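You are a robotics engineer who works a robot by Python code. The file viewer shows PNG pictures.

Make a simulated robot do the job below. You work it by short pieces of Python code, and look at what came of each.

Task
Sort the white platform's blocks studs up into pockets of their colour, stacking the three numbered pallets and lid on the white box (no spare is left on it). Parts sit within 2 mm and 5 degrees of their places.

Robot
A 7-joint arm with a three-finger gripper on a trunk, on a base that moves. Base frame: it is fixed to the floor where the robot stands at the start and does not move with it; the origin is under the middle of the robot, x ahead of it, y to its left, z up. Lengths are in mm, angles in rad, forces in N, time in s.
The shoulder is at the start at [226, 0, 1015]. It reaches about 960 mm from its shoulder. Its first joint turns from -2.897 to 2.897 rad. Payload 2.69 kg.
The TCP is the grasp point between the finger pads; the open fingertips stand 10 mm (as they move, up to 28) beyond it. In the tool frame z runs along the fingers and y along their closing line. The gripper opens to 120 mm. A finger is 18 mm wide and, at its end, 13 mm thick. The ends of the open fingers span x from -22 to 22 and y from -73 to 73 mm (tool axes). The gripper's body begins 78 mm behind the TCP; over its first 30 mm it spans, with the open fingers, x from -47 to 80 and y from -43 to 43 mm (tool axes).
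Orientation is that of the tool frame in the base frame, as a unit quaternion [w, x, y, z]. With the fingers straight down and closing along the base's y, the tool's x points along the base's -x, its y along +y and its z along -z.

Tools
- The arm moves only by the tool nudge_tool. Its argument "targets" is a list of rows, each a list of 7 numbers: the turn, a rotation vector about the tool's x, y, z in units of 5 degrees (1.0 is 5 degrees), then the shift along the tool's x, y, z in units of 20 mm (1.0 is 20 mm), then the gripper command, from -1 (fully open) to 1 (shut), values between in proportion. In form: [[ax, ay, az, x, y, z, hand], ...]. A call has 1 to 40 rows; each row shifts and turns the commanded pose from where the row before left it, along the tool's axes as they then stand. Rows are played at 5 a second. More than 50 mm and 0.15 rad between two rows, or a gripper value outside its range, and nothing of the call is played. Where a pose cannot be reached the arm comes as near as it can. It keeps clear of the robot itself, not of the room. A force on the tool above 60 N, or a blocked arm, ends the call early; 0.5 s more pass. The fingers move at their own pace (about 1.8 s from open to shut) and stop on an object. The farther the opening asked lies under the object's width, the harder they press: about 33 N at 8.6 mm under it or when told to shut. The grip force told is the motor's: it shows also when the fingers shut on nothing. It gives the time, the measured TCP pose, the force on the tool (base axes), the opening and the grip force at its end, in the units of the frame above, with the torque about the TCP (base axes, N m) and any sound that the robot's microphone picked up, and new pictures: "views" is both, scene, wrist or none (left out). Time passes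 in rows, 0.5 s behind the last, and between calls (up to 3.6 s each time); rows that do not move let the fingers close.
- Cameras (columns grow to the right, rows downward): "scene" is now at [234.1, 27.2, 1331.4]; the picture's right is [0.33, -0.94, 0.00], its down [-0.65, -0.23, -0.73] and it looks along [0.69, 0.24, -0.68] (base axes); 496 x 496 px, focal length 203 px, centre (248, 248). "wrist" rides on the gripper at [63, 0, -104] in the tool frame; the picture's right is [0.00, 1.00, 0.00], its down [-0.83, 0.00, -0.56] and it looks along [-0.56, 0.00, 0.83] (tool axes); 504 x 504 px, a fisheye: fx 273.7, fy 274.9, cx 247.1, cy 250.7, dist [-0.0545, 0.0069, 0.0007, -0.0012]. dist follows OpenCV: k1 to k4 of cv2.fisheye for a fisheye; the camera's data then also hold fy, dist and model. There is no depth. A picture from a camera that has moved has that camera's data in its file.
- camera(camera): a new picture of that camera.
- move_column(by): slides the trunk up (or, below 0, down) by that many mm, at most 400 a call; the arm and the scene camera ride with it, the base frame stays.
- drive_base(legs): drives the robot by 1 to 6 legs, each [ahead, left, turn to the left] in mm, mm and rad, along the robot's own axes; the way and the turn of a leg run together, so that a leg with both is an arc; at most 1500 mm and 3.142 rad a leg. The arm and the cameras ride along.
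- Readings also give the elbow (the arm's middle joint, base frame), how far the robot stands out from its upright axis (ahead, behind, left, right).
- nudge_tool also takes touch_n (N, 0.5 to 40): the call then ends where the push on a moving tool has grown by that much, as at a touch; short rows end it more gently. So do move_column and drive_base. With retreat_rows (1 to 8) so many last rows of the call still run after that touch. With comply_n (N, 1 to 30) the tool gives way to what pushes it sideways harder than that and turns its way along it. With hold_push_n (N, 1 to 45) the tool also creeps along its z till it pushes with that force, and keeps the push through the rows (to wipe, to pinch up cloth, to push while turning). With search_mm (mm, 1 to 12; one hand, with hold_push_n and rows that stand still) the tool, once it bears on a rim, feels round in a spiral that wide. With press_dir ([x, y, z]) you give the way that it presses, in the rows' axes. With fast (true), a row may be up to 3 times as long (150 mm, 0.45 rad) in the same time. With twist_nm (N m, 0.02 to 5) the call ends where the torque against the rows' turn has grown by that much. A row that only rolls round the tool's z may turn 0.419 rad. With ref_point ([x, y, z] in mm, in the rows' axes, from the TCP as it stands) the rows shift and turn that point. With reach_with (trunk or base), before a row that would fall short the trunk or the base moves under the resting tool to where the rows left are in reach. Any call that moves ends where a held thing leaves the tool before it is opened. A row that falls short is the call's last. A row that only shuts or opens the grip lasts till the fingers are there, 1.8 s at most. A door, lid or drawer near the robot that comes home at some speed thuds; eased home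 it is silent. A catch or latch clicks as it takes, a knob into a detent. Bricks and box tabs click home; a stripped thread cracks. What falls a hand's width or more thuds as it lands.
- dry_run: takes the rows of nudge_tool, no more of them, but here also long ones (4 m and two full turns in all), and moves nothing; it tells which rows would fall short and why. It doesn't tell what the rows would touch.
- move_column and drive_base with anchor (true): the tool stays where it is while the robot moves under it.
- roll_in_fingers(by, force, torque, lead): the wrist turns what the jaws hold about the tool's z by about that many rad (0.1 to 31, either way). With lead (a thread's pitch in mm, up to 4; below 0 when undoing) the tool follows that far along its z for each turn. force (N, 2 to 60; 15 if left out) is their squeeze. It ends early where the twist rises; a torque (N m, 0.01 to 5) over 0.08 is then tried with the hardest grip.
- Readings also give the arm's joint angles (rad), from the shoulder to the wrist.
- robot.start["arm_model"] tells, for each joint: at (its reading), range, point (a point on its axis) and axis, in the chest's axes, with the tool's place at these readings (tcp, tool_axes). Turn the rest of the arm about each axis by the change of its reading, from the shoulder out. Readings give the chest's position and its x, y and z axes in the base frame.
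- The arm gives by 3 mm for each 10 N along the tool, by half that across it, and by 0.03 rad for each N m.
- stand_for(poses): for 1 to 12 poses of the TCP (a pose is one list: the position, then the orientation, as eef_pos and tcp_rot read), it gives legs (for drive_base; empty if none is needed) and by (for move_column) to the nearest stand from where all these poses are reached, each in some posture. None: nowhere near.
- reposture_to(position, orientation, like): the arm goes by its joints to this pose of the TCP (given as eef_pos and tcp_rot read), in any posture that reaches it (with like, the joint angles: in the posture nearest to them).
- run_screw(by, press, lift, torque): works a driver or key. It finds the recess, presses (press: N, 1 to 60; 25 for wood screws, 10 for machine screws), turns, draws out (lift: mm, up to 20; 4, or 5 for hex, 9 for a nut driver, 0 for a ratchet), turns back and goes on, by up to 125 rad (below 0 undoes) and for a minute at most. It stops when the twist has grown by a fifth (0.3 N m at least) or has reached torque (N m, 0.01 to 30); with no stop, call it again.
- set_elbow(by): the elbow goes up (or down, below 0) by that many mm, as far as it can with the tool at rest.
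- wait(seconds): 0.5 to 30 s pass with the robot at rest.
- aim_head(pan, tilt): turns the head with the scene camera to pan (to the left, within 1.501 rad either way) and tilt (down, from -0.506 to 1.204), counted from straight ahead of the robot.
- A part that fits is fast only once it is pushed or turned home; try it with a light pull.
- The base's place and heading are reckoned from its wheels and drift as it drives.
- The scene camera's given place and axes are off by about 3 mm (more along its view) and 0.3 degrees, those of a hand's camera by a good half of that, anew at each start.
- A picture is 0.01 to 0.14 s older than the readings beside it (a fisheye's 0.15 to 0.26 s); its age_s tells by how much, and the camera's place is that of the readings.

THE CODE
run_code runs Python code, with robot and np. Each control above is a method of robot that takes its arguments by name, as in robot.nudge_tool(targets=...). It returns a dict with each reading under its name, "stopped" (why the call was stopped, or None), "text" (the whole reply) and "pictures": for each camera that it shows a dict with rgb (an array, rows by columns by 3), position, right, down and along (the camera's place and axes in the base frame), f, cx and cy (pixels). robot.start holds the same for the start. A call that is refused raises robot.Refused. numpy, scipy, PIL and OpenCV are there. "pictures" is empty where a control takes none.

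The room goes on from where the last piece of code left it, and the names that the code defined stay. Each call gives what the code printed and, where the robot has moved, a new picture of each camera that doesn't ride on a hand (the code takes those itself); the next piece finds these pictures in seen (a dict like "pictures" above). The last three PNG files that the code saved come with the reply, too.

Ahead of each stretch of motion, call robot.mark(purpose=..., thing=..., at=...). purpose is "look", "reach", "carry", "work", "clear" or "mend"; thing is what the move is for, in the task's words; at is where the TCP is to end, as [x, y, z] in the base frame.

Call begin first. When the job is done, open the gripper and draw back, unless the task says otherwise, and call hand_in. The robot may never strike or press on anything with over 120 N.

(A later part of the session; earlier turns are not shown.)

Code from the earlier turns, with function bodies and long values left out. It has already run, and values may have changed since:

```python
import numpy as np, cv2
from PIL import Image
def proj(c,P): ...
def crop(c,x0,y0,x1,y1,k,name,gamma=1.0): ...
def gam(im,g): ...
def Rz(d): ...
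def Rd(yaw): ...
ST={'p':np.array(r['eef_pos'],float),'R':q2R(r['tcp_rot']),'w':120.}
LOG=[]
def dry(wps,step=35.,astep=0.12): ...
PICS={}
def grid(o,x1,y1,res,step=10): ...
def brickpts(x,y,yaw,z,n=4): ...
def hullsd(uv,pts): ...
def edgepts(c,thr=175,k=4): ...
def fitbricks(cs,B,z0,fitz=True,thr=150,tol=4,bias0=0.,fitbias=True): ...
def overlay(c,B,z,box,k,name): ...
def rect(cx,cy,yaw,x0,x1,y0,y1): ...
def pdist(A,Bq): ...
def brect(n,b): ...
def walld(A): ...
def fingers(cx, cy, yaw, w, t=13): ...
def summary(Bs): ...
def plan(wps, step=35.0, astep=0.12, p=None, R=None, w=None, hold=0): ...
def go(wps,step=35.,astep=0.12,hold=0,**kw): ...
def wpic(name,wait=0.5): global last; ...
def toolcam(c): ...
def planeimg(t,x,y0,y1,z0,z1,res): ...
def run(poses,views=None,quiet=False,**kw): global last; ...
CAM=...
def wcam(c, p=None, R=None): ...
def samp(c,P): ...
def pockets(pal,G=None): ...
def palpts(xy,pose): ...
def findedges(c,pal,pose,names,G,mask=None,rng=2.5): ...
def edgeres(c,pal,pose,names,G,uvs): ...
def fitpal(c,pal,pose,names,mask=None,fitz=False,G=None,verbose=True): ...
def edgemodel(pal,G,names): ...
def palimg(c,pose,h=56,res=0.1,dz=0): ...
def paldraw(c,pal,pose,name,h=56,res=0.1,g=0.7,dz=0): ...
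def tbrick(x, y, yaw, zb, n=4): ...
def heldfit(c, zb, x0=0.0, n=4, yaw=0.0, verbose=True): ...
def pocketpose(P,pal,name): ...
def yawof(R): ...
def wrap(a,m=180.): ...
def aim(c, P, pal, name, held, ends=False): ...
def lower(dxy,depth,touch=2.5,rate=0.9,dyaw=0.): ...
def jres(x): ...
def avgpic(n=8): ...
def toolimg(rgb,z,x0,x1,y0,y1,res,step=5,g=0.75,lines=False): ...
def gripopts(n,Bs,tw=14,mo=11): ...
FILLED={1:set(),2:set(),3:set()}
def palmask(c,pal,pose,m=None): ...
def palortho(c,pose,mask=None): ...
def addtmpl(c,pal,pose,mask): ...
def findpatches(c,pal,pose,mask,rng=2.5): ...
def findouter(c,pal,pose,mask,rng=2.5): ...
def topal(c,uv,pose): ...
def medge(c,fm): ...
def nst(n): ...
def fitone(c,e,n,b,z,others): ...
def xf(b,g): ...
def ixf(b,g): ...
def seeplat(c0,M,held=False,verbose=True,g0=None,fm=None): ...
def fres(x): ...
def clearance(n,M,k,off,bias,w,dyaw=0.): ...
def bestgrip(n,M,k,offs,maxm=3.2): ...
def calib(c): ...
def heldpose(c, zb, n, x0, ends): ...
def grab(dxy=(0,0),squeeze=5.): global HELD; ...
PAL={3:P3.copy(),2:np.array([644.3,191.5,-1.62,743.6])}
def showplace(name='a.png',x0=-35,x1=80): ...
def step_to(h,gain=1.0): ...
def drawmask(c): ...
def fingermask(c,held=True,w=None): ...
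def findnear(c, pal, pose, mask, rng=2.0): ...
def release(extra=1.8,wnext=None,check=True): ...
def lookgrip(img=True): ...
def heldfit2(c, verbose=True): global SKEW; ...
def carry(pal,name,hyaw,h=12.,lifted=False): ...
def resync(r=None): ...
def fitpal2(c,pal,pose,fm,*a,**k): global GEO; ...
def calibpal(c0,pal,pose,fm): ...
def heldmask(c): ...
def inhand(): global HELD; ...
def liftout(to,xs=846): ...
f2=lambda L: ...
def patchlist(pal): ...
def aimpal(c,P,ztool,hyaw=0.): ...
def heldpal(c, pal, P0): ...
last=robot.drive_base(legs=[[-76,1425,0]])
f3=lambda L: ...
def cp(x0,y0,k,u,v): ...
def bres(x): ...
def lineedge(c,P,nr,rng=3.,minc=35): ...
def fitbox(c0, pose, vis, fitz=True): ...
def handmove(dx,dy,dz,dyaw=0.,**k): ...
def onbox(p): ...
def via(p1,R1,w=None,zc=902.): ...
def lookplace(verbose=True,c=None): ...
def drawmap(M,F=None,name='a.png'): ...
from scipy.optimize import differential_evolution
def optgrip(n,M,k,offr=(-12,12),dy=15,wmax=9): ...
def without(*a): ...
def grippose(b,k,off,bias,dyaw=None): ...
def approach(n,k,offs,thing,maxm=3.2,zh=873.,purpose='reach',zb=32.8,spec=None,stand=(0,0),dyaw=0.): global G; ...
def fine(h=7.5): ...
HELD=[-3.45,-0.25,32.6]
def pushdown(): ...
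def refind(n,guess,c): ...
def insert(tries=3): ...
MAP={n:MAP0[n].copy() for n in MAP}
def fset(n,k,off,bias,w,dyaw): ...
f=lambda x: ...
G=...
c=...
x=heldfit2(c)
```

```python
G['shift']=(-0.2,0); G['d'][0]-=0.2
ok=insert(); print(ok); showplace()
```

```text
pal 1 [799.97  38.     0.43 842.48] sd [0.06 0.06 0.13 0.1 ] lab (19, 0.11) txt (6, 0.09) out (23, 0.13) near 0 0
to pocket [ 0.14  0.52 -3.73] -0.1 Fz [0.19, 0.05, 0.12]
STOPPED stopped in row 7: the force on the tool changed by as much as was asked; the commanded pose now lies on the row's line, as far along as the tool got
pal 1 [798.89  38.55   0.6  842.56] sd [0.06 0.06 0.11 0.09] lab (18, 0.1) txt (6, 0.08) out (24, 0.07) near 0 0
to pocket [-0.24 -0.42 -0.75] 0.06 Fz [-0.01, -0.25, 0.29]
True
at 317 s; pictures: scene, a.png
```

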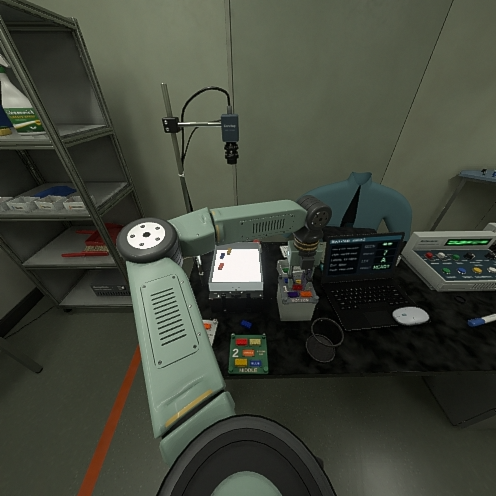

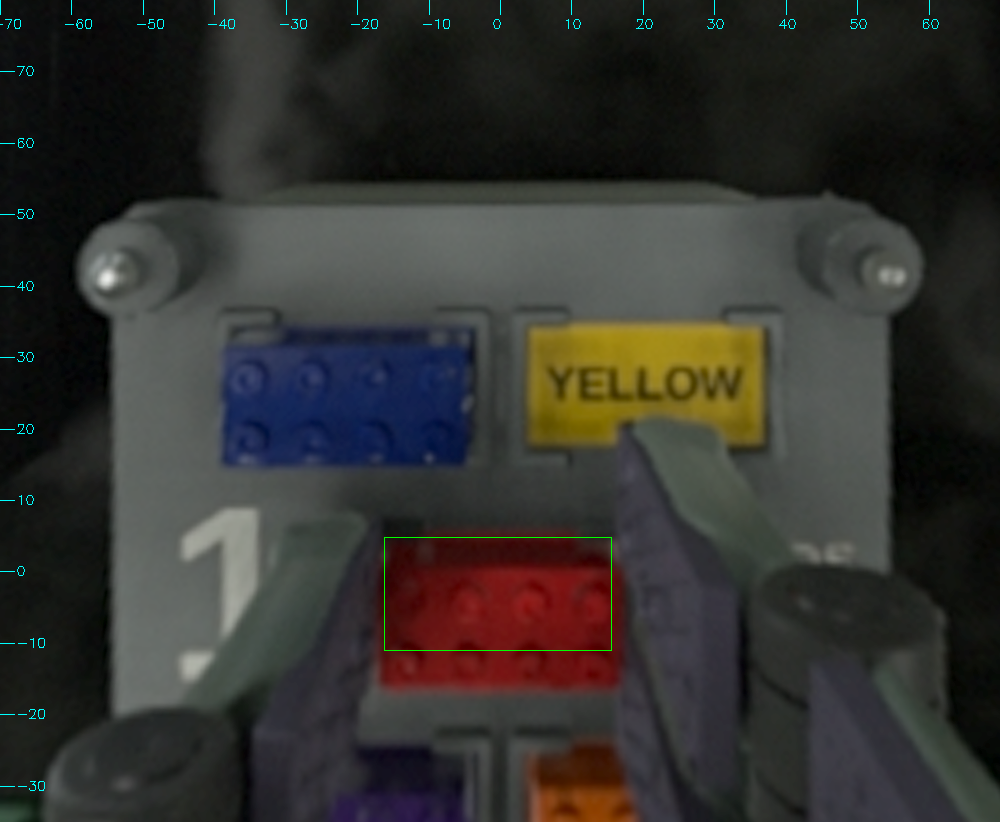

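```python
release(3.6)
for off in (0.5,1.5):
  for dy in (-5,-8,-11):
    f=lambda x:-min(clearance('Y3',MAP,2,off,x[0],x[1],dy))
    so=differential_evolution(f,[(-3,3),(18,32)],seed=1,maxiter=25,popsize=8,polish=False)
    print(off,dy,so.x.round(1),np.round(clearance('Y3',MAP,2,off,so.x[0],so.x[1],dy),1),'closed',np.round(clearance('Y3',MAP,2,off,so.x[0],15.8,dy),1))
print(MAP)
```

```text
open 34.9 0.0 [-0.5, 0.1, -0.9]
0.5 -5 [ 3. 32.] [4.3 6.3 2.9] closed [-3.8  6.3  1.2]
0.5 -8 [ 2.7 31.9] [4.1 7.1 4.1] closed [-3.9  6.9  1.9]
0.5 -11 [ 1.9 29.7] [3.2 7.8 3.2] closed [-3.6  7.5  2.5]
1.5 -5 [ 3. 32.] [4.4 5.3 3.9] closed [-3.7  5.3  2.2]
1.5 -8 [ 2.  31.9] [4.9 6.1 4.9] closed [-3.1  5.9  2.7]
1.5 -11 [ 0.7 28.5] [4.  6.9 4. ] closed [-2.3  6.5  3.1]
{'O2': array([919.11, 293.58, -13.65]), 'B1': array([979.34, 293.84, -10.27]), 'Y3': array([1006.6 ,  268.45,   -6.98])}
at 319 s; pictures: scene, c.png
```

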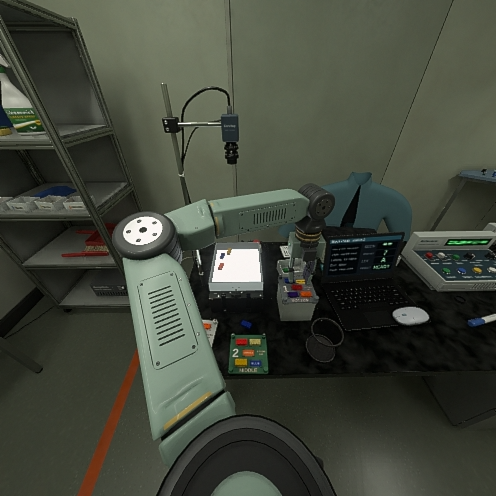

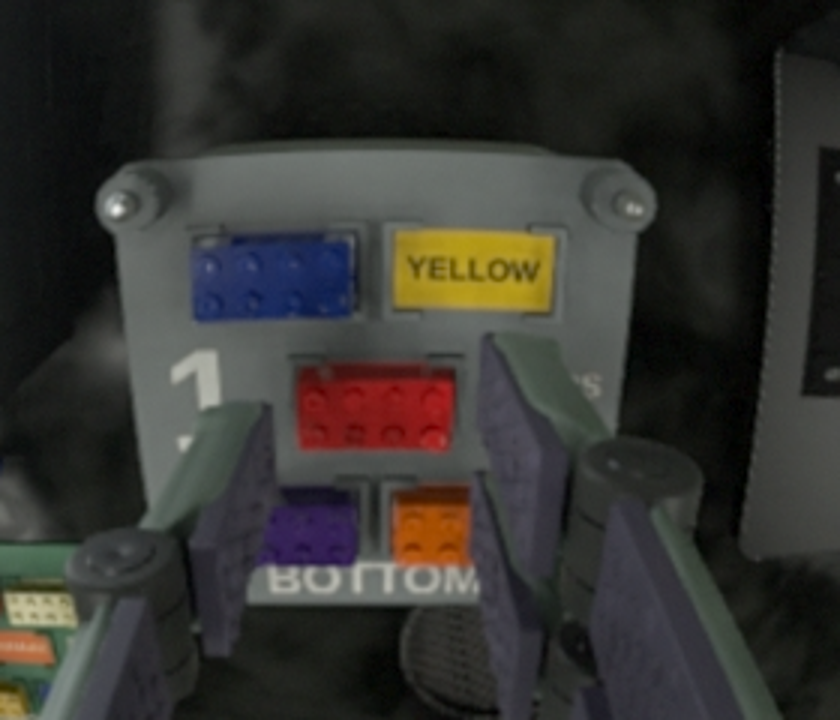

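```python
hs=[k for k in PICS if k[0]=='h']; print([(k,PICS[k]['w']) for k in hs])
def sideimg(c,x,y0,y1,z0,z1,res=0.08):
    Z,Y=np.meshgrid(np.arange(z0,z1,res),np.arange(y0,y1,res),indexing='ij')
    uv=proj(CAM,np.stack([np.full_like(Z,x),Y,Z],-1)).astype(np.float32)
    o=gam(cv2.remap(c['rgb'],uv[...,0],uv[...,1],cv2.INTER_CUBIC),0.7).copy()
    for z in np.arange(np.ceil(z0/5)*5,z1,5):
        rr=int((z-z0)/res); cv2.line(o,(0,rr),(o.shape[1],rr),(0,200,255),1); cv2.putText(o,str(int(z)),(2,rr-2),0,0.45,(0,0,255),1)
    for y in np.arange(np.ceil(y0/5)*5,y1,5):
        cc=int((y-y0)/res); cv2.line(o,(cc,0),(cc,o.shape[0]),(0,200,255),1); cv2.putText(o,str(int(y)),(cc+2,14),0,0.45,(0,0,255),1)
    return o
c=[PICS[k] for k in hs if PICS[k]['w']<17][-3]
Image.fromarray(np.hstack([sideimg(c,9,-35,0,-15,35),sideimg(c,22,0,35,-15,35)])).save('a.png')
```

```text
[('h19', 16.0), ('h29', 15.9), ('h35', 32.1), ('h43', 16.0), ('h49', 15.8), ('h57', 16.1), ('h73', 15.9), ('h82', 15.7), ('h92', 16.0), ('h101', 16.1), ('h102', 16.1), ('h109', 31.7)]
at 319 s; pictures: a.png
```

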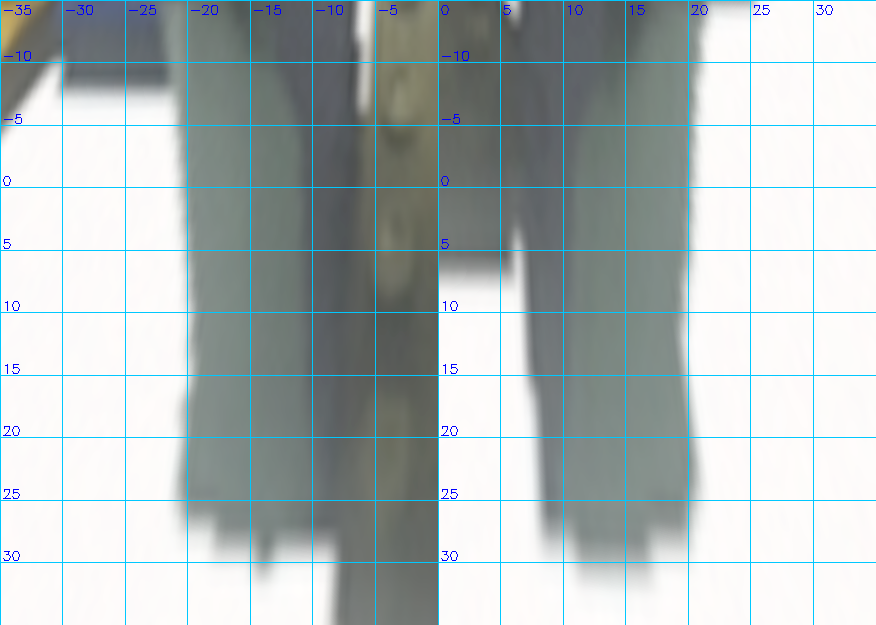

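```python
print(clearance('Y3',MAP,2,1.5,1.0,28,-9))
approach('Y3',2,None,'yellow block',spec=(1.5,1.0,28.,None),dyaw=-9.,zh=875.,stand=(-1.5,0))
```

```text
(np.float64(3.7666899399351013), np.float64(6.295475361779956), np.float64(4.423114651903352))
{'n': 'Y3', 'k': 2, 'off': 1.5, 'bias': 1.0, 'w': 28.0, 'thing': 'yellow block', 'zb': 32.8, 'dyaw': -9.0} None
plat [  4.31   1.33  -0.03 827.58] floor in tool 46.52 rms 0.62 moved {}
to grip [  2.64   1.53 -13.72] -1.28 pts 293 unexplained 0 q7 -0.105
at 322 s; pictures: scene, a.png
```

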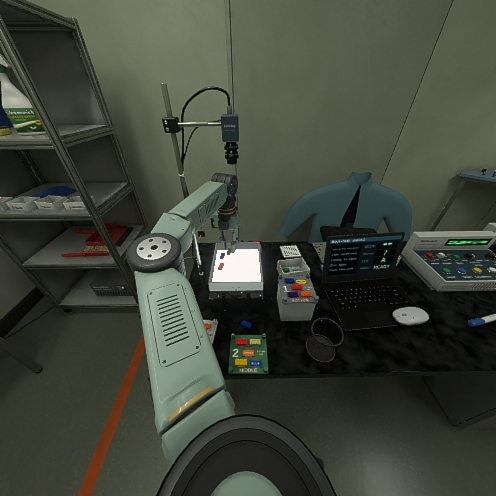

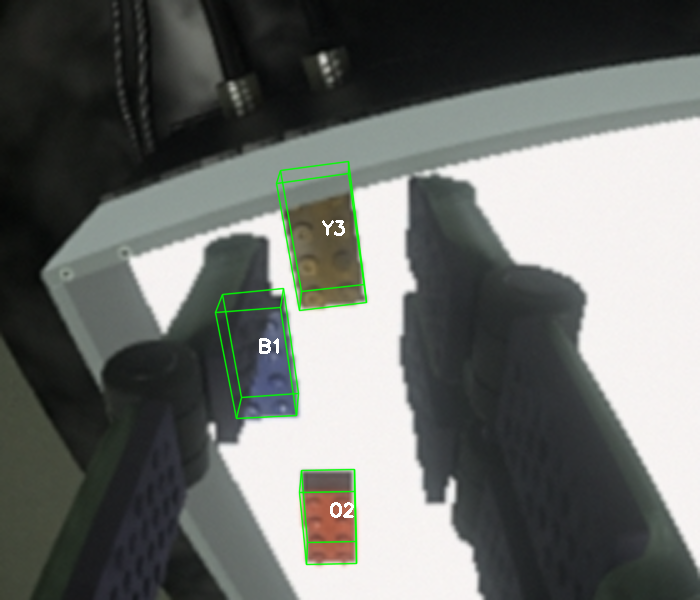

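```python
if grab(dxy=(-0.6,0)):
    c=inhand()
```

```text
t 324.2 pos [1009.4, 270.1, 862.1] err [0.78 0.57 0.82] rot err [0.   0.   0.22] F [-0.5, -0.6, 0.3] w 15.9 g 16.6 stop None
   q [-0.604, 1.724, 1.609, 0.974, 1.422, 1.627, -0.075] elbow [662.1, 374.2, 1069.5] []
plat [  4.63   1.31  -0.1  829.93] floor in tool 32.27 rms 0.51 moved {}
held [ 0.35 -0.25 32.27] near,far nan 0.6 skew nan w 15.9
at 325 s; pictures: scene, b.png
```

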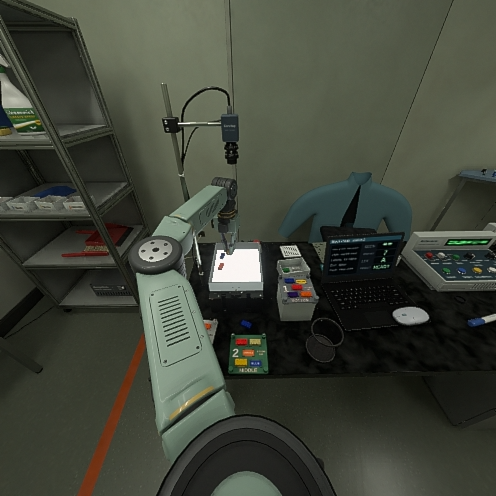

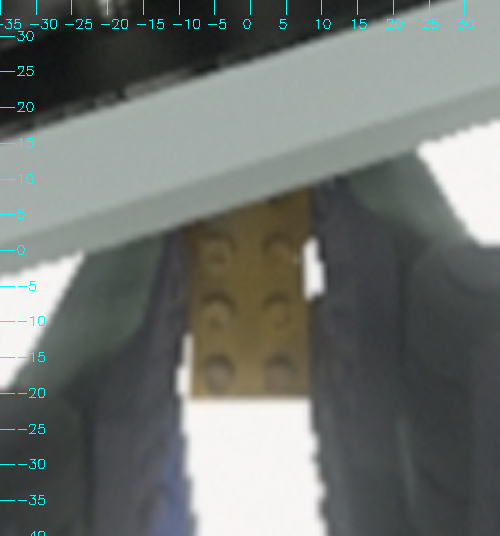

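```python
to=pocketpose(PAL[1],1,'FR')+[0,0,32.5]; p0=ST['p'].copy()
robot.mark(purpose='carry',thing='yellow block',at=[float(v) for v in to])
q=p0[:2]+(to[:2]-p0[:2])*0.27
go([(p0+[-2,0,16],None,None),(np.r_[q,897],Rd(140),None)],step=[14,30],astep=0.14,quiet=True); MAP.pop('Y3',None)
c=wpic('l%d'%len(PICS))
for zb in (31.5,32.3,33.,33.8): print(zb,heldpose(c,zb,'Y3',0.5,False))
Image.fromarray(toolimg(c['rgb'],32.5,-40,35,-35,35,0.12)).save('b.png')
```

```text
31.5 (np.float64(0.19999999999998935), np.float64(1.1000000000000094), np.float64(0.4735188389510922))
32.3 (np.float64(-0.050000000000009814), np.float64(0.650000000000011), np.float64(0.49324879057405424))
33.0 (np.float64(-0.3000000000000089), np.float64(0.2000000000000126), np.float64(0.49324879057405374))
33.8 (np.float64(-0.550000000000008), np.float64(-0.2999999999999856), np.float64(0.4537888873281303))
at 327 s; pictures: scene, b.png
```

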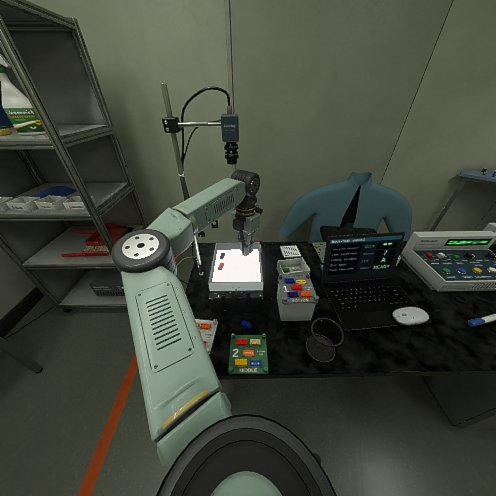

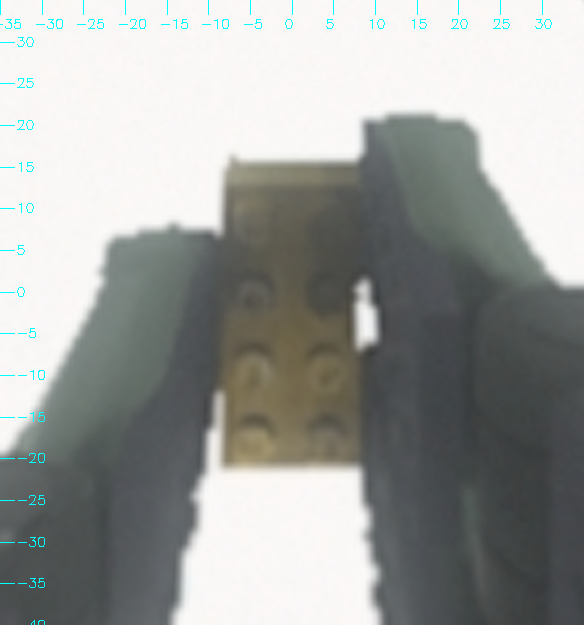

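```python
HELD=[0.05,-0.25,32.8]; G['skew']=0.; G['shift']=(0.25,0)
print(ST['p'],[w[0] for w in via(to,Rd(90))])
carry(1,'FR',90,h=14,lifted=True); showplace()
```

```text
[960.1  201.71 897.  ] [array([948.14, 185.  , 903.  ]), array([828.9 ,  18.34, 907.  ]), array([828.9 ,  18.34, 875.03])]
t 329.0 pos [829.1, 17.1, 887.9] err [ 0.45 -0.29 -1.43] rot err [-0.25  0.4   0.27] F [0.1, 0.5, 0.3] w 15.9 g 15.8 stop None
   q [-0.518, 1.761, 1.464, 1.707, 1.363, 1.648, 0.342] elbow [673.0, 339.3, 1089.9] []
pal 1 [799.93  38.21   0.75 842.12] sd [0.15 0.1  0.15 0.24] lab (0, 0) txt (4, 0.01) out (16, 0.1) near 0 0
to pocket [  0.73   1.01 -12.67] -0.06 Fz [-0.14, -0.27, -0.25]
at 330 s; pictures: scene, a.png
```

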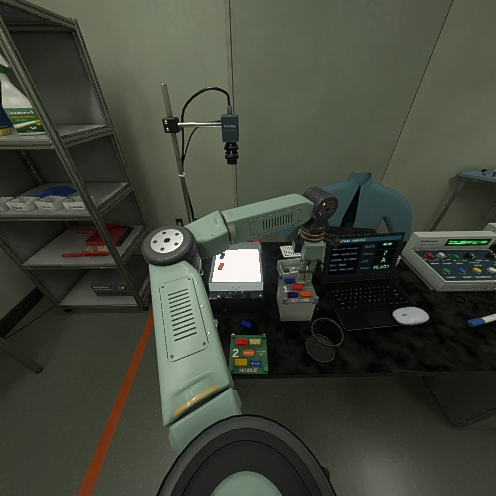

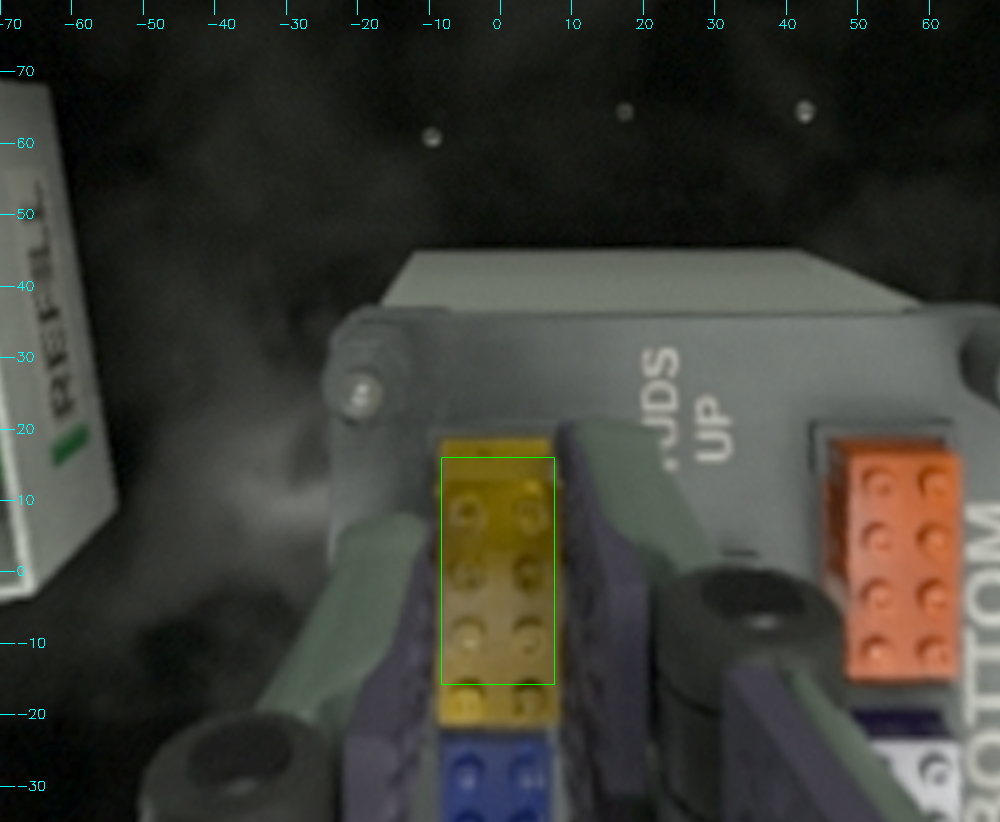

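```python
step_to(6.3); showplace(x0=-45,x1=60)
```

```text
pal 1 [799.77  39.02   0.78 842.82] sd [0.15 0.1  0.15 0.24] lab (0, 0) txt (4, 0.03) out (16, 0.11) near 0 0
to pocket [-0.32  0.14 -5.78] -0.03 Fz [-0.23, 0.28, 0.02]
at 331 s; pictures: scene, a.png
```

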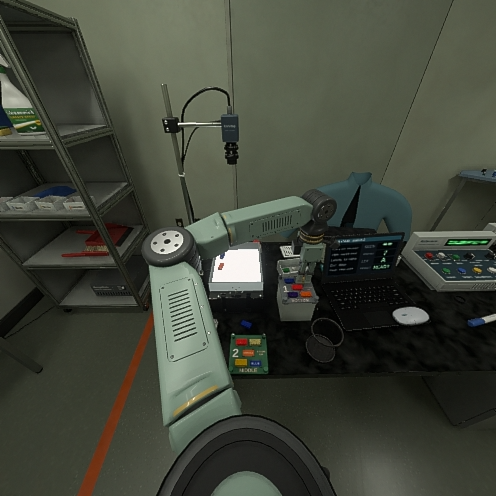

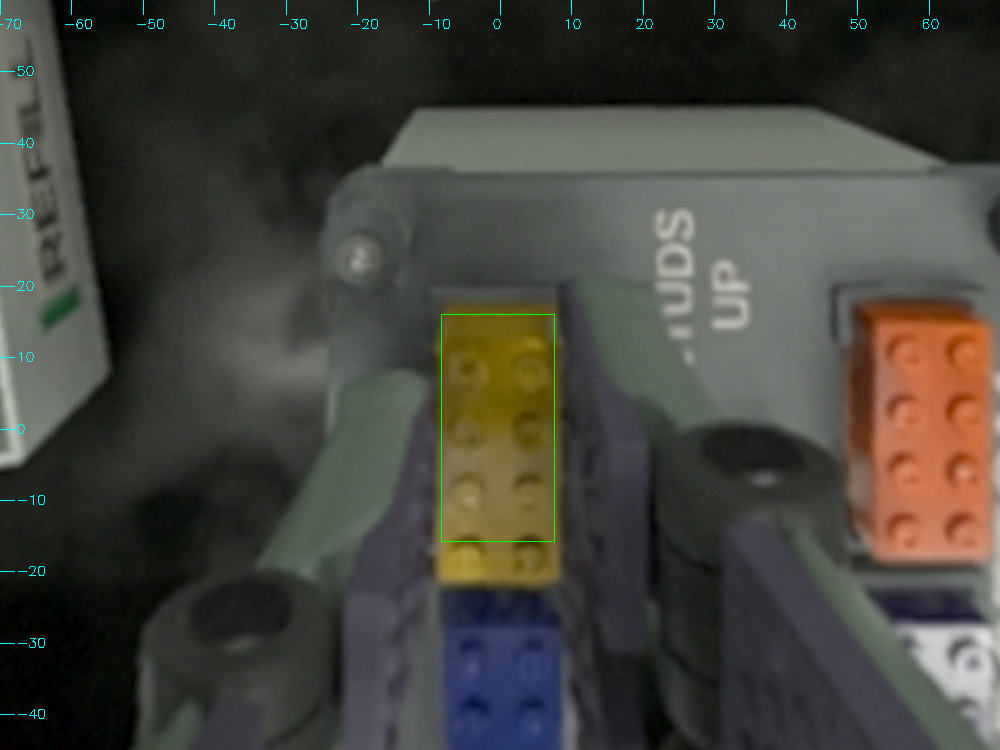

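```python
r=lower((-0.2,0.05),7.6,touch=3.0,rate=1.0); lookplace(); showplace(x0=-45,x1=60)
```

```text
STOPPED stopped in row 7: the force on the tool changed by as much as was asked; the commanded pose now lies on the row's line, as far along as the tool got
t 332.7 pos [828.5, 17.6, 877.1] err [-0.68 -0.85  0.  ] rot err [-0.24  0.4   0.32] F [-0.3, -0.2, -0.1] w 15.9 g 15.5 stop stopped in row 7: the force on the tool changed by as much as was asked; the commanded pose now lies on the row's line, as far along as the tool got
   q [-0.522, 1.749, 1.478, 1.714, 1.375, 1.634, 0.34] elbow [673.0, 344.6, 1085.4] []
pal 1 [798.79  37.98   0.81 840.62] sd [0.18 0.15 0.19 0.28] lab (0, 0) txt (2, 0.09) out (16, 0.12) near 0 0
to pocket [ 0.21  0.31 -3.18] -0.0 Fz [0.15, -0.17, -0.21]
at 333 s; pictures: scene, a.png
```

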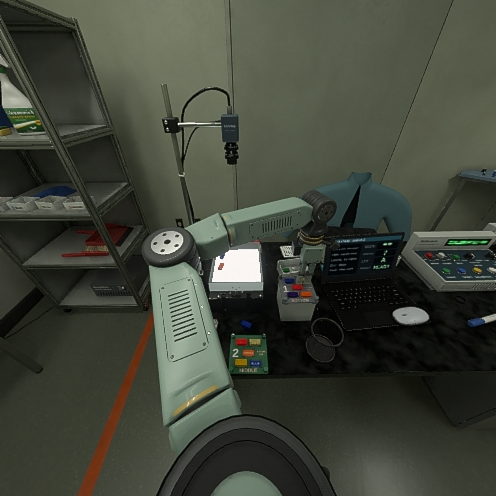

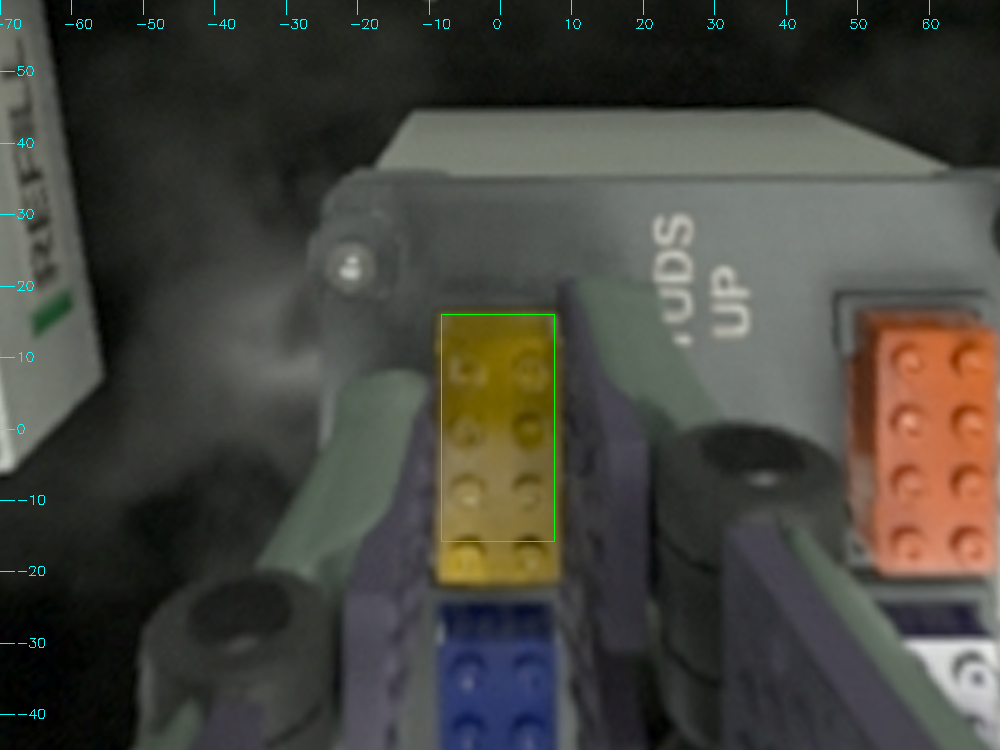

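```python
print(LOG[-1]['text'])
acc=np.mean([robot.camera(camera='wrist')['pictures']['wrist']['rgb'].astype(float) for _ in range(8)],0)
A=np.clip(acc*2.0,0,255).astype(np.uint8)
Image.fromarray(toolimg(A,33.0,-35,30,-30,65,0.085,g=0.9)).save('a.png')
```

```text
time: 332.7
eef_pos: [828.5, 17.6, 877.1]
tcp_rot: [0.004, 0.712, -0.702, -0.001]
contact_force: [-0.3, -0.2, -0.1]
torque: [0.03, -0.02, 0.0]
width: 15.9
gripper_force: 15.5
joint angles: [-0.522, 1.749, 1.478, 1.714, 1.375, 1.634, 0.34]
elbow: [673.0, 344.6, 1085.4]
joints allow a turn about the tool's z of: [2.618, -3.491]
trunk travel left (down, up): [-594.0, 19.0]
robot x, y, heading: [121.5, 203.3, -0.008]
stands out: [757.0, 306.0, 306.0, 306.0]
chest position: [247.0, 203.0, 1018.2]
chest axes: [[0.9999, -0.0109, -0.0001], [0.0109, 0.9999, 0.0], [0.0001, 0.0, 1.0]]
head pan, tilt: [0.002, 0.649]
stopped in row 7: the force on the tool changed by as much as was asked; the commanded pose now lies on the row's line, as far along as the tool got
at 333 s; pictures: a.png
```

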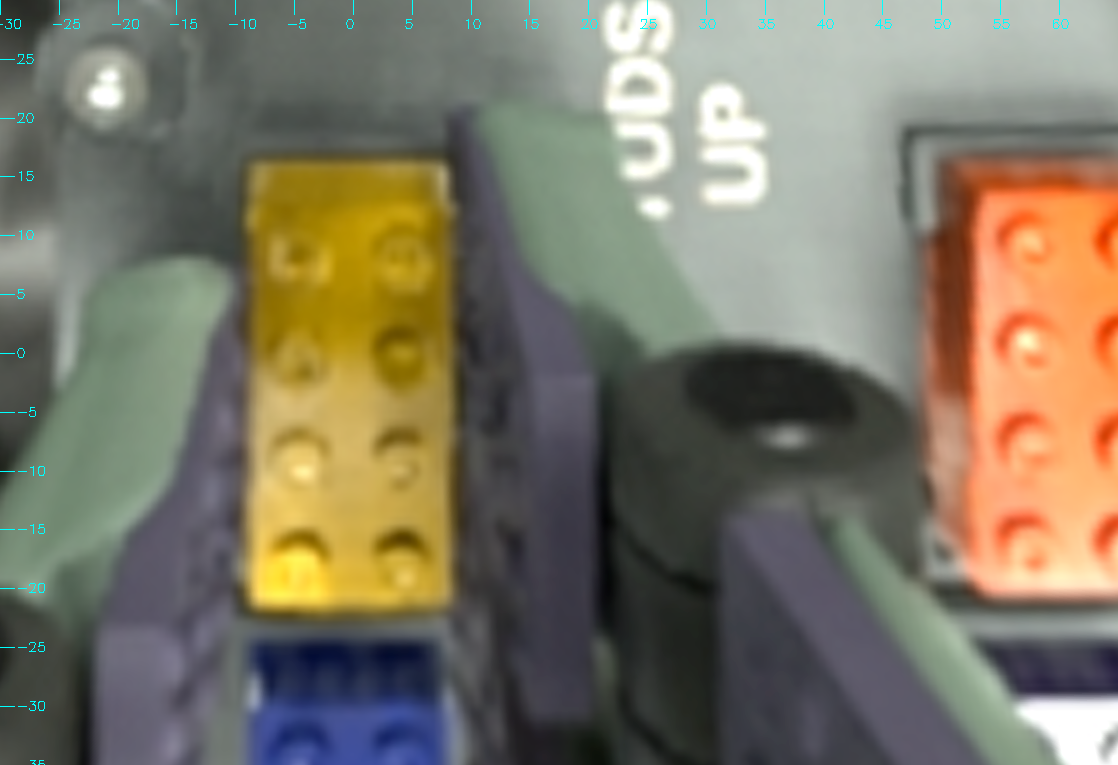

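```python
def palview(c,P,z,x0=-58,x1=58,y0=-58,y1=58,res=0.15,gain=1.8,rgb=None):
    X,Y=np.meshgrid(np.arange(x1,x0,-res),np.arange(y1,y0,-res),indexing='ij')
    Q=np.stack([X,Y,np.zeros_like(X)],-1)@Rz(P[2]).T+[P[0],P[1],P[3]+z]
    cc=wcam(c); uv=proj(cc,Q).astype(np.float32)
    o=np.clip(cv2.remap(c['rgb'] if rgb is None else rgb,uv[...,0],uv[...,1],cv2.INTER_CUBIC).astype(float)*gain,0,255).astype(np.uint8)
    T=lambda x,y:(int(round((y1-y)/res)),int(round((x1-x)/res)))
    return o,T
def drawp(o,T,pal=1,t=0):
    for n,(x,y,L) in pockets(pal).items():
        for sx in(-1,1):
            for sy in(-1,1):
                a=(x+sx*(17.1/2+t),y+sy*(L/2+t)); cv2.line(o,T(*a),T(a[0]-sx*2.5,a[1]),(0,255,0),1); cv2.line(o,T(*a),T(a[0],a[1]-sy*2.5),(0,255,0),1)
    return o
ps=[k for k in PICS if k[0] in 'pr']; print(ps[-16:])
c0=PICS[ps[-5]]; print(c0['tcp'],yawof(c0['Rt']))
P0=fitpal2(wcam(c0),1,PAL[1],heldmask(c0))
o0,T=palview(c0,P0,2.9,res=0.17); o1,_=palview(G['pic'],G['P'],2.9,res=0.17,rgb=acc.astype(np.uint8))
Image.fromarray(np.hstack([drawp(o0,T,t=2),drawp(o1,T,t=2)])).save('a.png')
```

```text
['p95', 'p96', 'p97', 'p98', 'r99', 'p103', 'p104', 'p105', 'r106', 'p110', 'p111', 'p112', 'r113', 'p117', 'p118', 'p119']
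[802.3  38.9 876.8] -179.31223180108097
pal 1 [798.89  38.55   0.6  842.57] sd [0.06 0.06 0.11 0.09] lab (18, 0.1) txt (6, 0.07) out (24, 0.07) near 0 0
at 333 s; pictures: a.png
```

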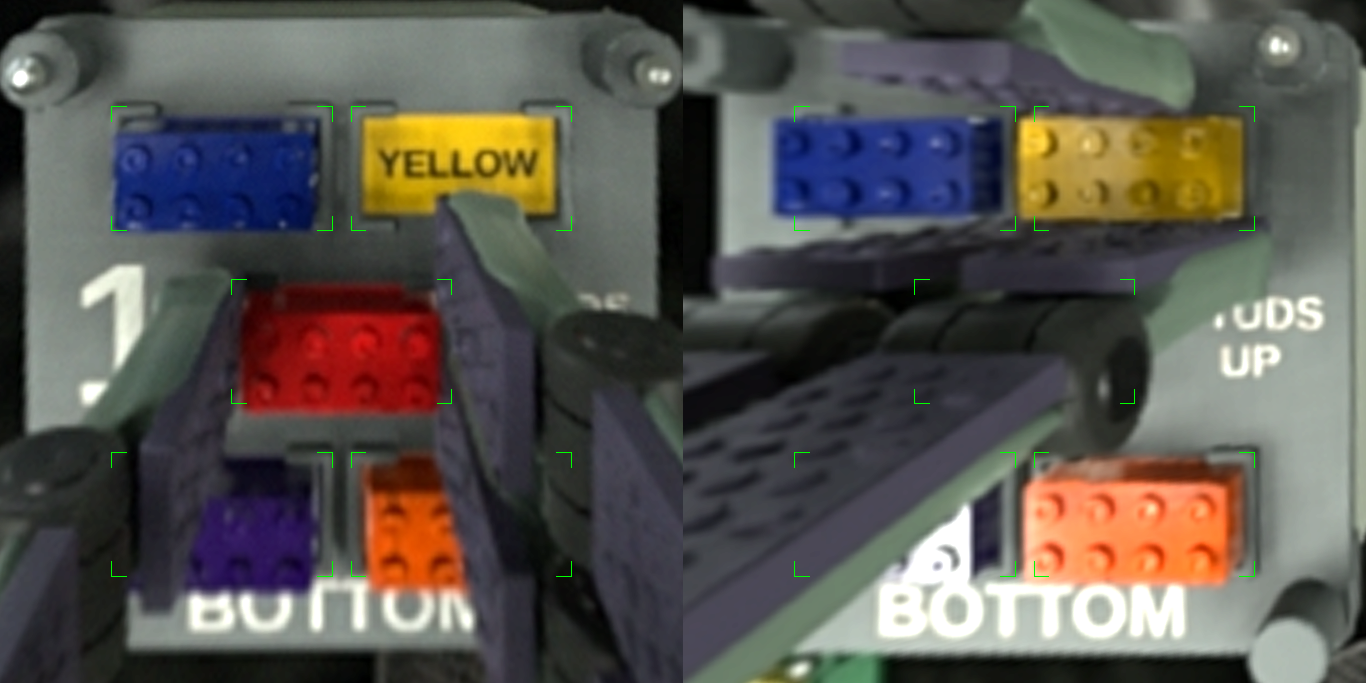

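```python
p=ST['p'].copy()
poses=[(p+[0.6,0.15,0.7],ST['R'],ST['w'])]+[(p+[0.6,0.15,-0.9*(j+1)+0.7],ST['R'],ST['w']) for j in range(6)]
r=run(poses,touch_n=3.5); lookplace(); showplace(x0=-45,x1=60)
```

```text
STOPPED stopped in row 7: the force on the tool changed by as much as was asked; the commanded pose now lies on the row's line, as far along as the tool got
t 335.1 pos [829.5, 19.5, 876.1] err [-0.28  0.9   0.  ] rot err [-0.24  0.4   0.32] F [0.0, -0.3, 0.5] w 15.9 g 16.6 stop stopped in row 7: the force on the tool changed by as much as was asked; the commanded pose now lies on the row's line, as far along as the tool got
   q [-0.522, 1.745, 1.482, 1.712, 1.379, 1.63, 0.342] elbow [674.0, 344.8, 1085.1] []
pal 1 [801.57  40.47   0.75 842.87] sd [0.15 0.13 0.16 0.22] lab (0, 0) txt (2, 0.02) out (18, 0.11) near 0 0
to pocket [-0.22  0.17 -0.53] -0.06 Fz [-0.26, -0.14, 0.59]
at 336 s; pictures: scene, a.png
```

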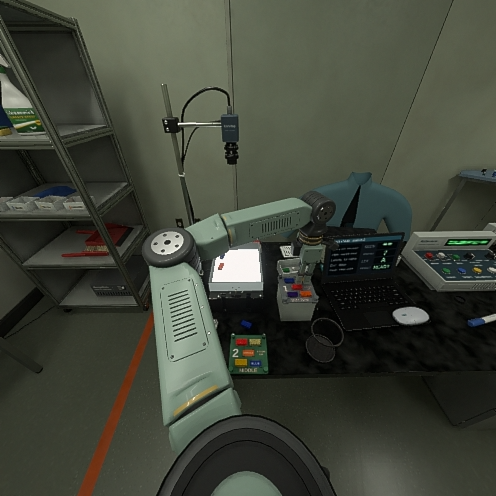

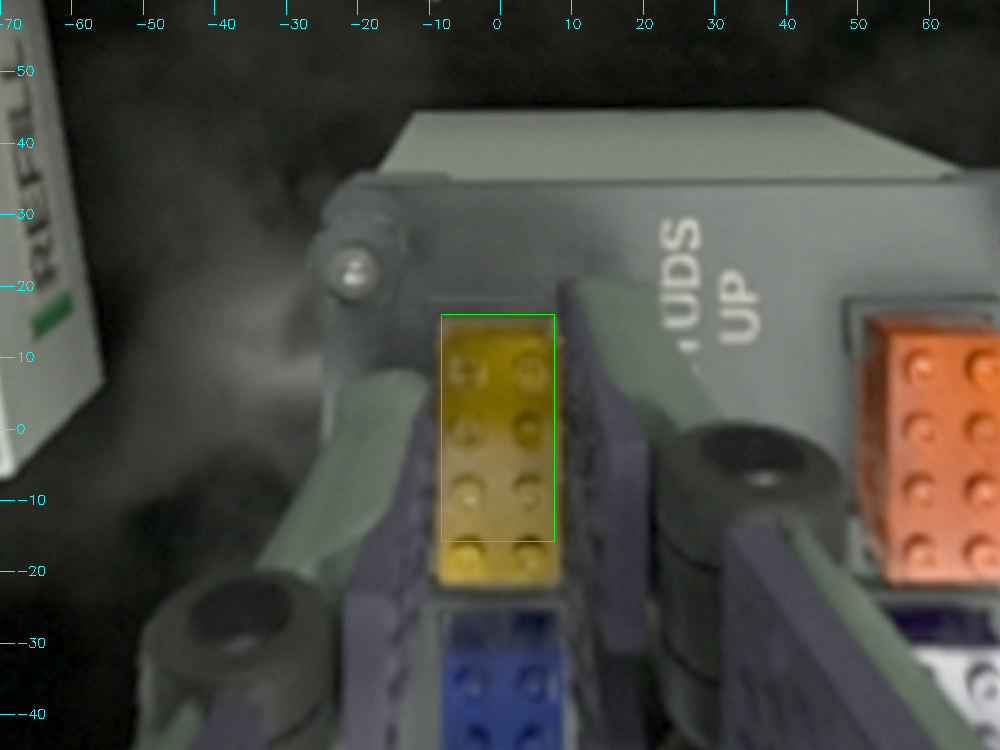

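```python
def release_tight(out):
    p=ST['p'].copy(); out=np.array(out,float); w1=last['width']+3.3
    robot.mark(purpose='clear',thing=G['thing'],at=[float(v) for v in p+[0,0,30]])
    r=run([(p+out,ST['R'],ST['w']),(p+out,ST['R'],w1),(p+out,ST['R'],w1)],quiet=True); print('open',r['width'],r['gripper_force'],r['contact_force'],r.get('mean force'))
    FILLED[G['pal']].add(G['pk']); return r
r=release_tight([0.8,0,0]); c=lookplace(); showplace(x0=-45,x1=60)
```

```text
open 19.3 0.1 [-0.2, 0.2, -0.6] [0.4, 0.33, -0.11]
pal 1 [800.66  39.74   0.44 843.17] sd [0.16 0.14 0.16 0.26] lab (0, 0) txt (2, 0.04) out (16, 0.07) near 0 0
to pocket [-1.29 -0.95 -0.23] -0.21 Fz [-0.53, 0.47, 0.25]
at 337 s; pictures: scene, a.png
```

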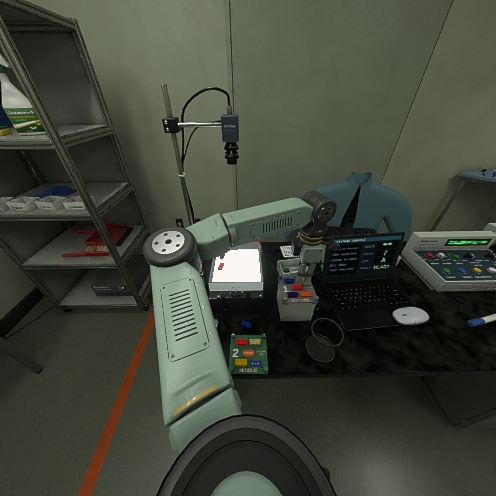

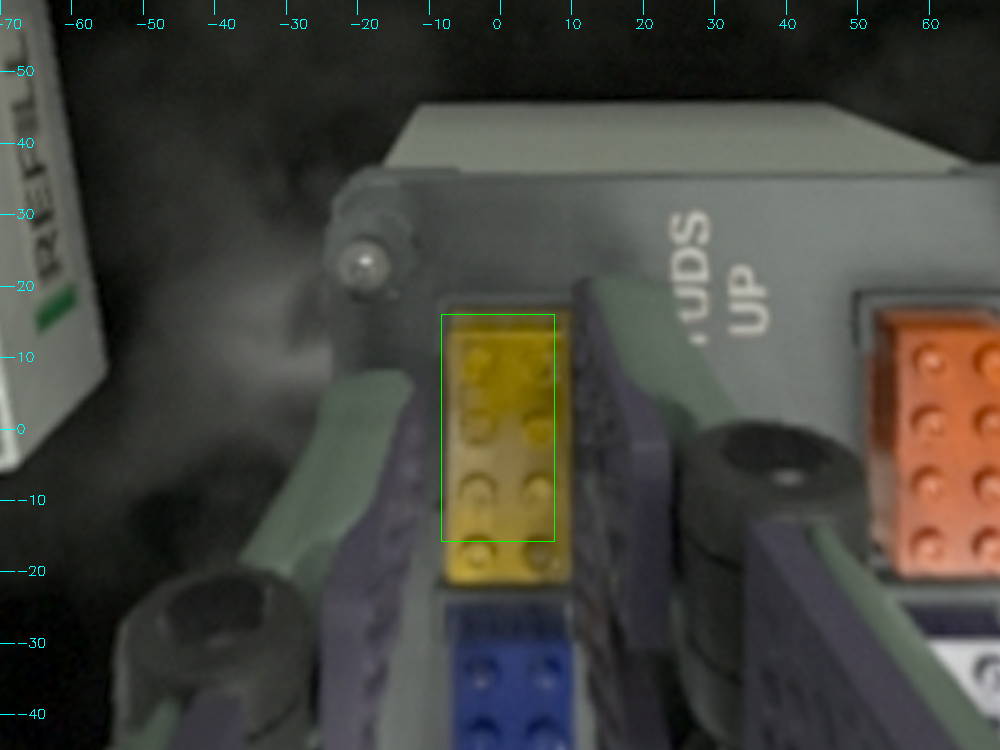

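```python
go([(ST['p']+[0,0,9],None,None),(ST['p']+[0,0,31],None,None)],step=[5,15],quiet=True)
c=wpic('r%d'%len(PICS)); crop(c,120,60,400,300,3,'c.png',0.75)
S=robot.camera(camera='scene')['pictures']['scene']; crop(S,265,255,330,320,12,'b.png',0.8)
```

```text
at 339 s; pictures: scene, c.png, b.png
```

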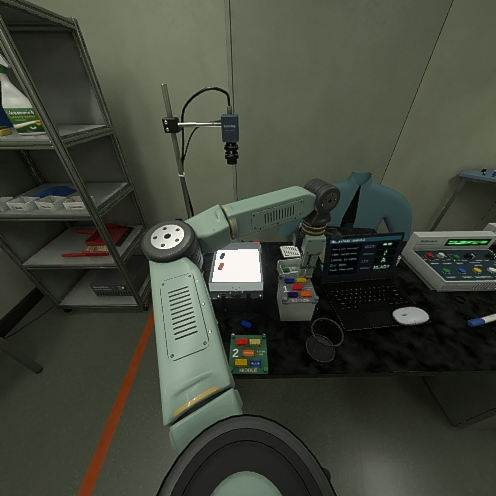

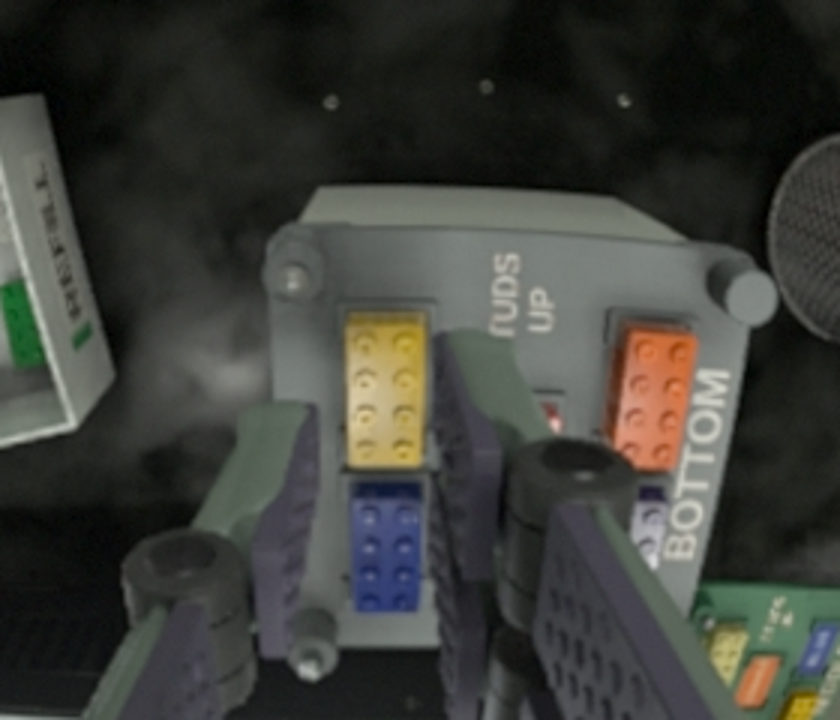

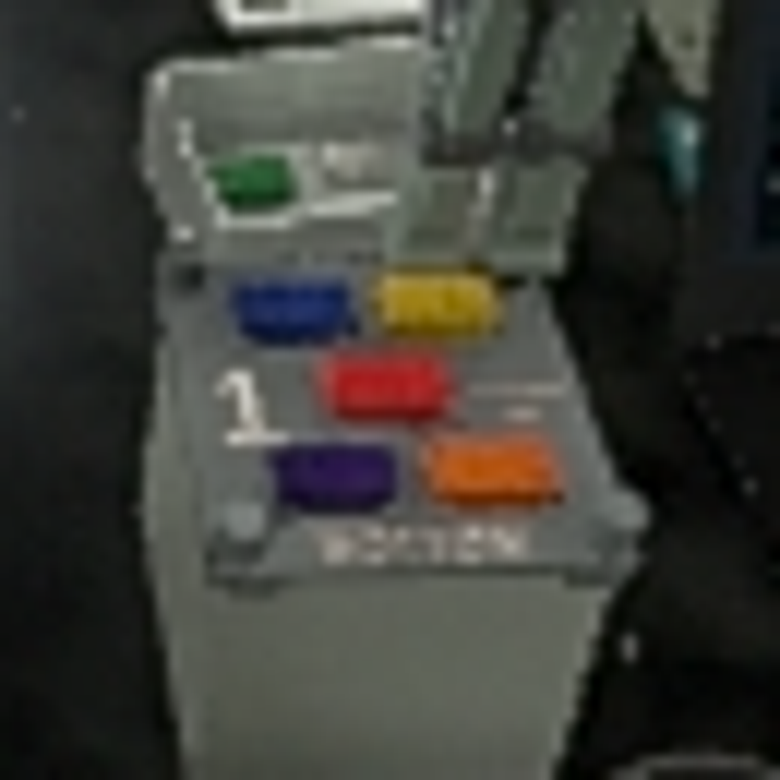

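```python
P2=PAL[2]; tgt=np.r_[P2[:2],P2[3]+17+22]
r=dry([((765,92,908),Rd(48),60),((715,138,900),Rd(20),115),(np.r_[P2[:2],820],Rd(P2[2]),115),(np.r_[P2[:2],752],Rd(P2[2]),115)],38,0.14)
robot.mark(purpose='reach',thing='pallet 2',at=[float(P2[0]),float(P2[1]),753.])
go([((765,92,908),Rd(48),70)],step=38,astep=0.14,quiet=True)
c=wpic('q1'); Image.fromarray(gam(c['rgb'],0.75)).resize((1008,1008),Image.LANCZOS).save('a.png')
```

```text
every row is in reach
at 341 s; pictures: scene, a.png
```

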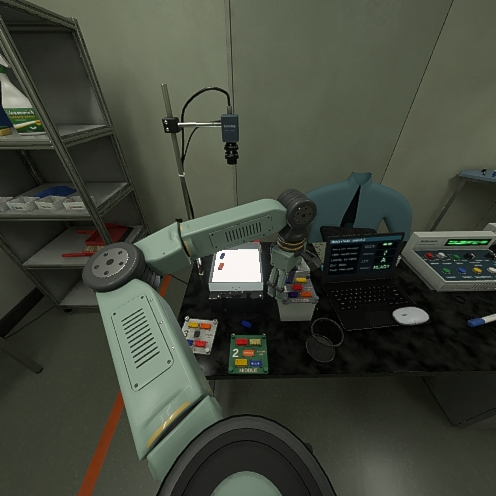

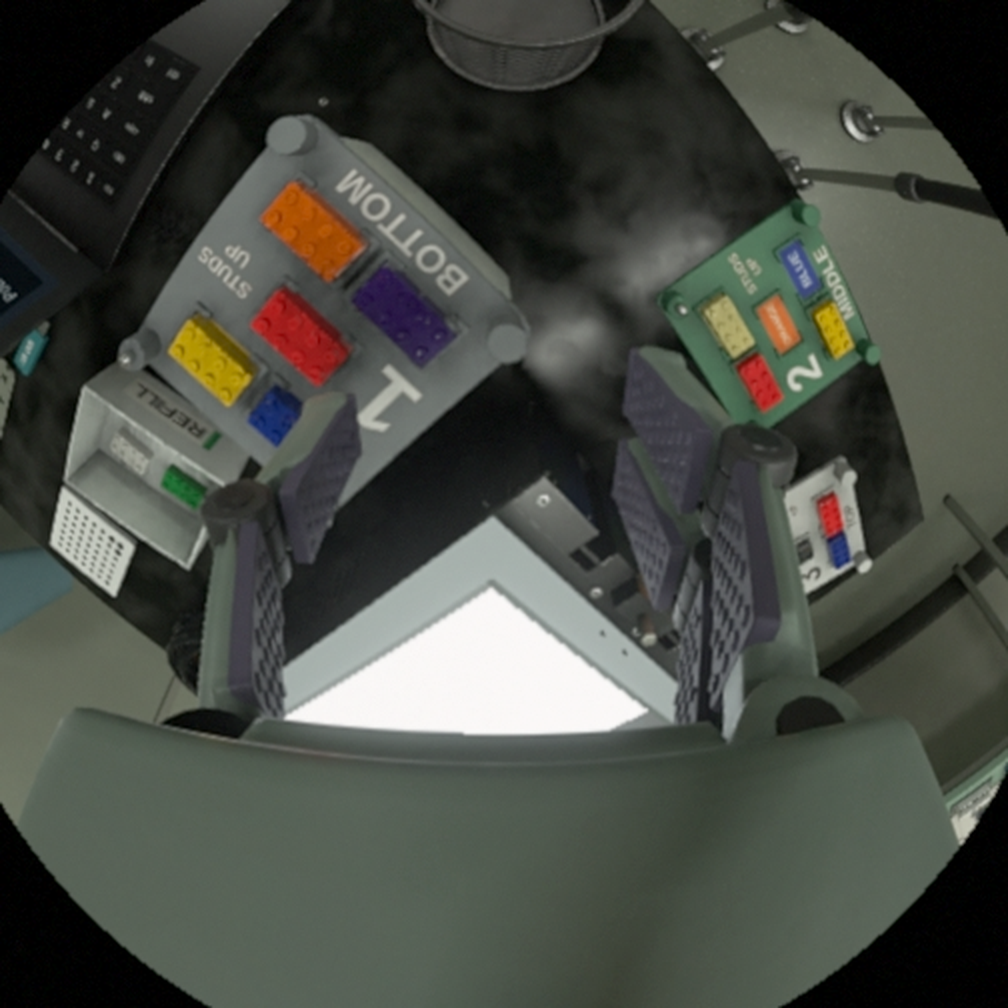

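```python
def checkpal(c,pal,P0,name='a.png',fit=True,rgb=None):
    P=fitpal2(wcam(c),pal,P0,fingermask(c)) if fit else P0
    o,T=palview(c,P,9.6,res=0.125,gain=1.6,rgb=rgb)
    for n,(x,y,L) in pockets(pal).items():
        l=15.9 if L>20 else 7.9
        for sx in(-1,1):
            for sy in(-1,1):
                a=(x+sx*7.9,y+sy*l); cv2.line(o,T(*a),T(a[0]-sx*2.5,a[1]),(0,255,0),1); cv2.line(o,T(*a),T(a[0],a[1]-sy*2.5),(0,255,0),1)
    Image.fromarray(o).save(name); return P
A=avgpic(6); P1q=checkpal(c,1,PAL[1],rgb=A)
```

```text
pal 1 [800.8   37.16   0.64 842.5 ] sd [0.04 0.03 0.04 0.09] lab (0, 0) txt (20, 0.04) out (32, 0.21) near 0 0
at 341 s; pictures: a.png
```

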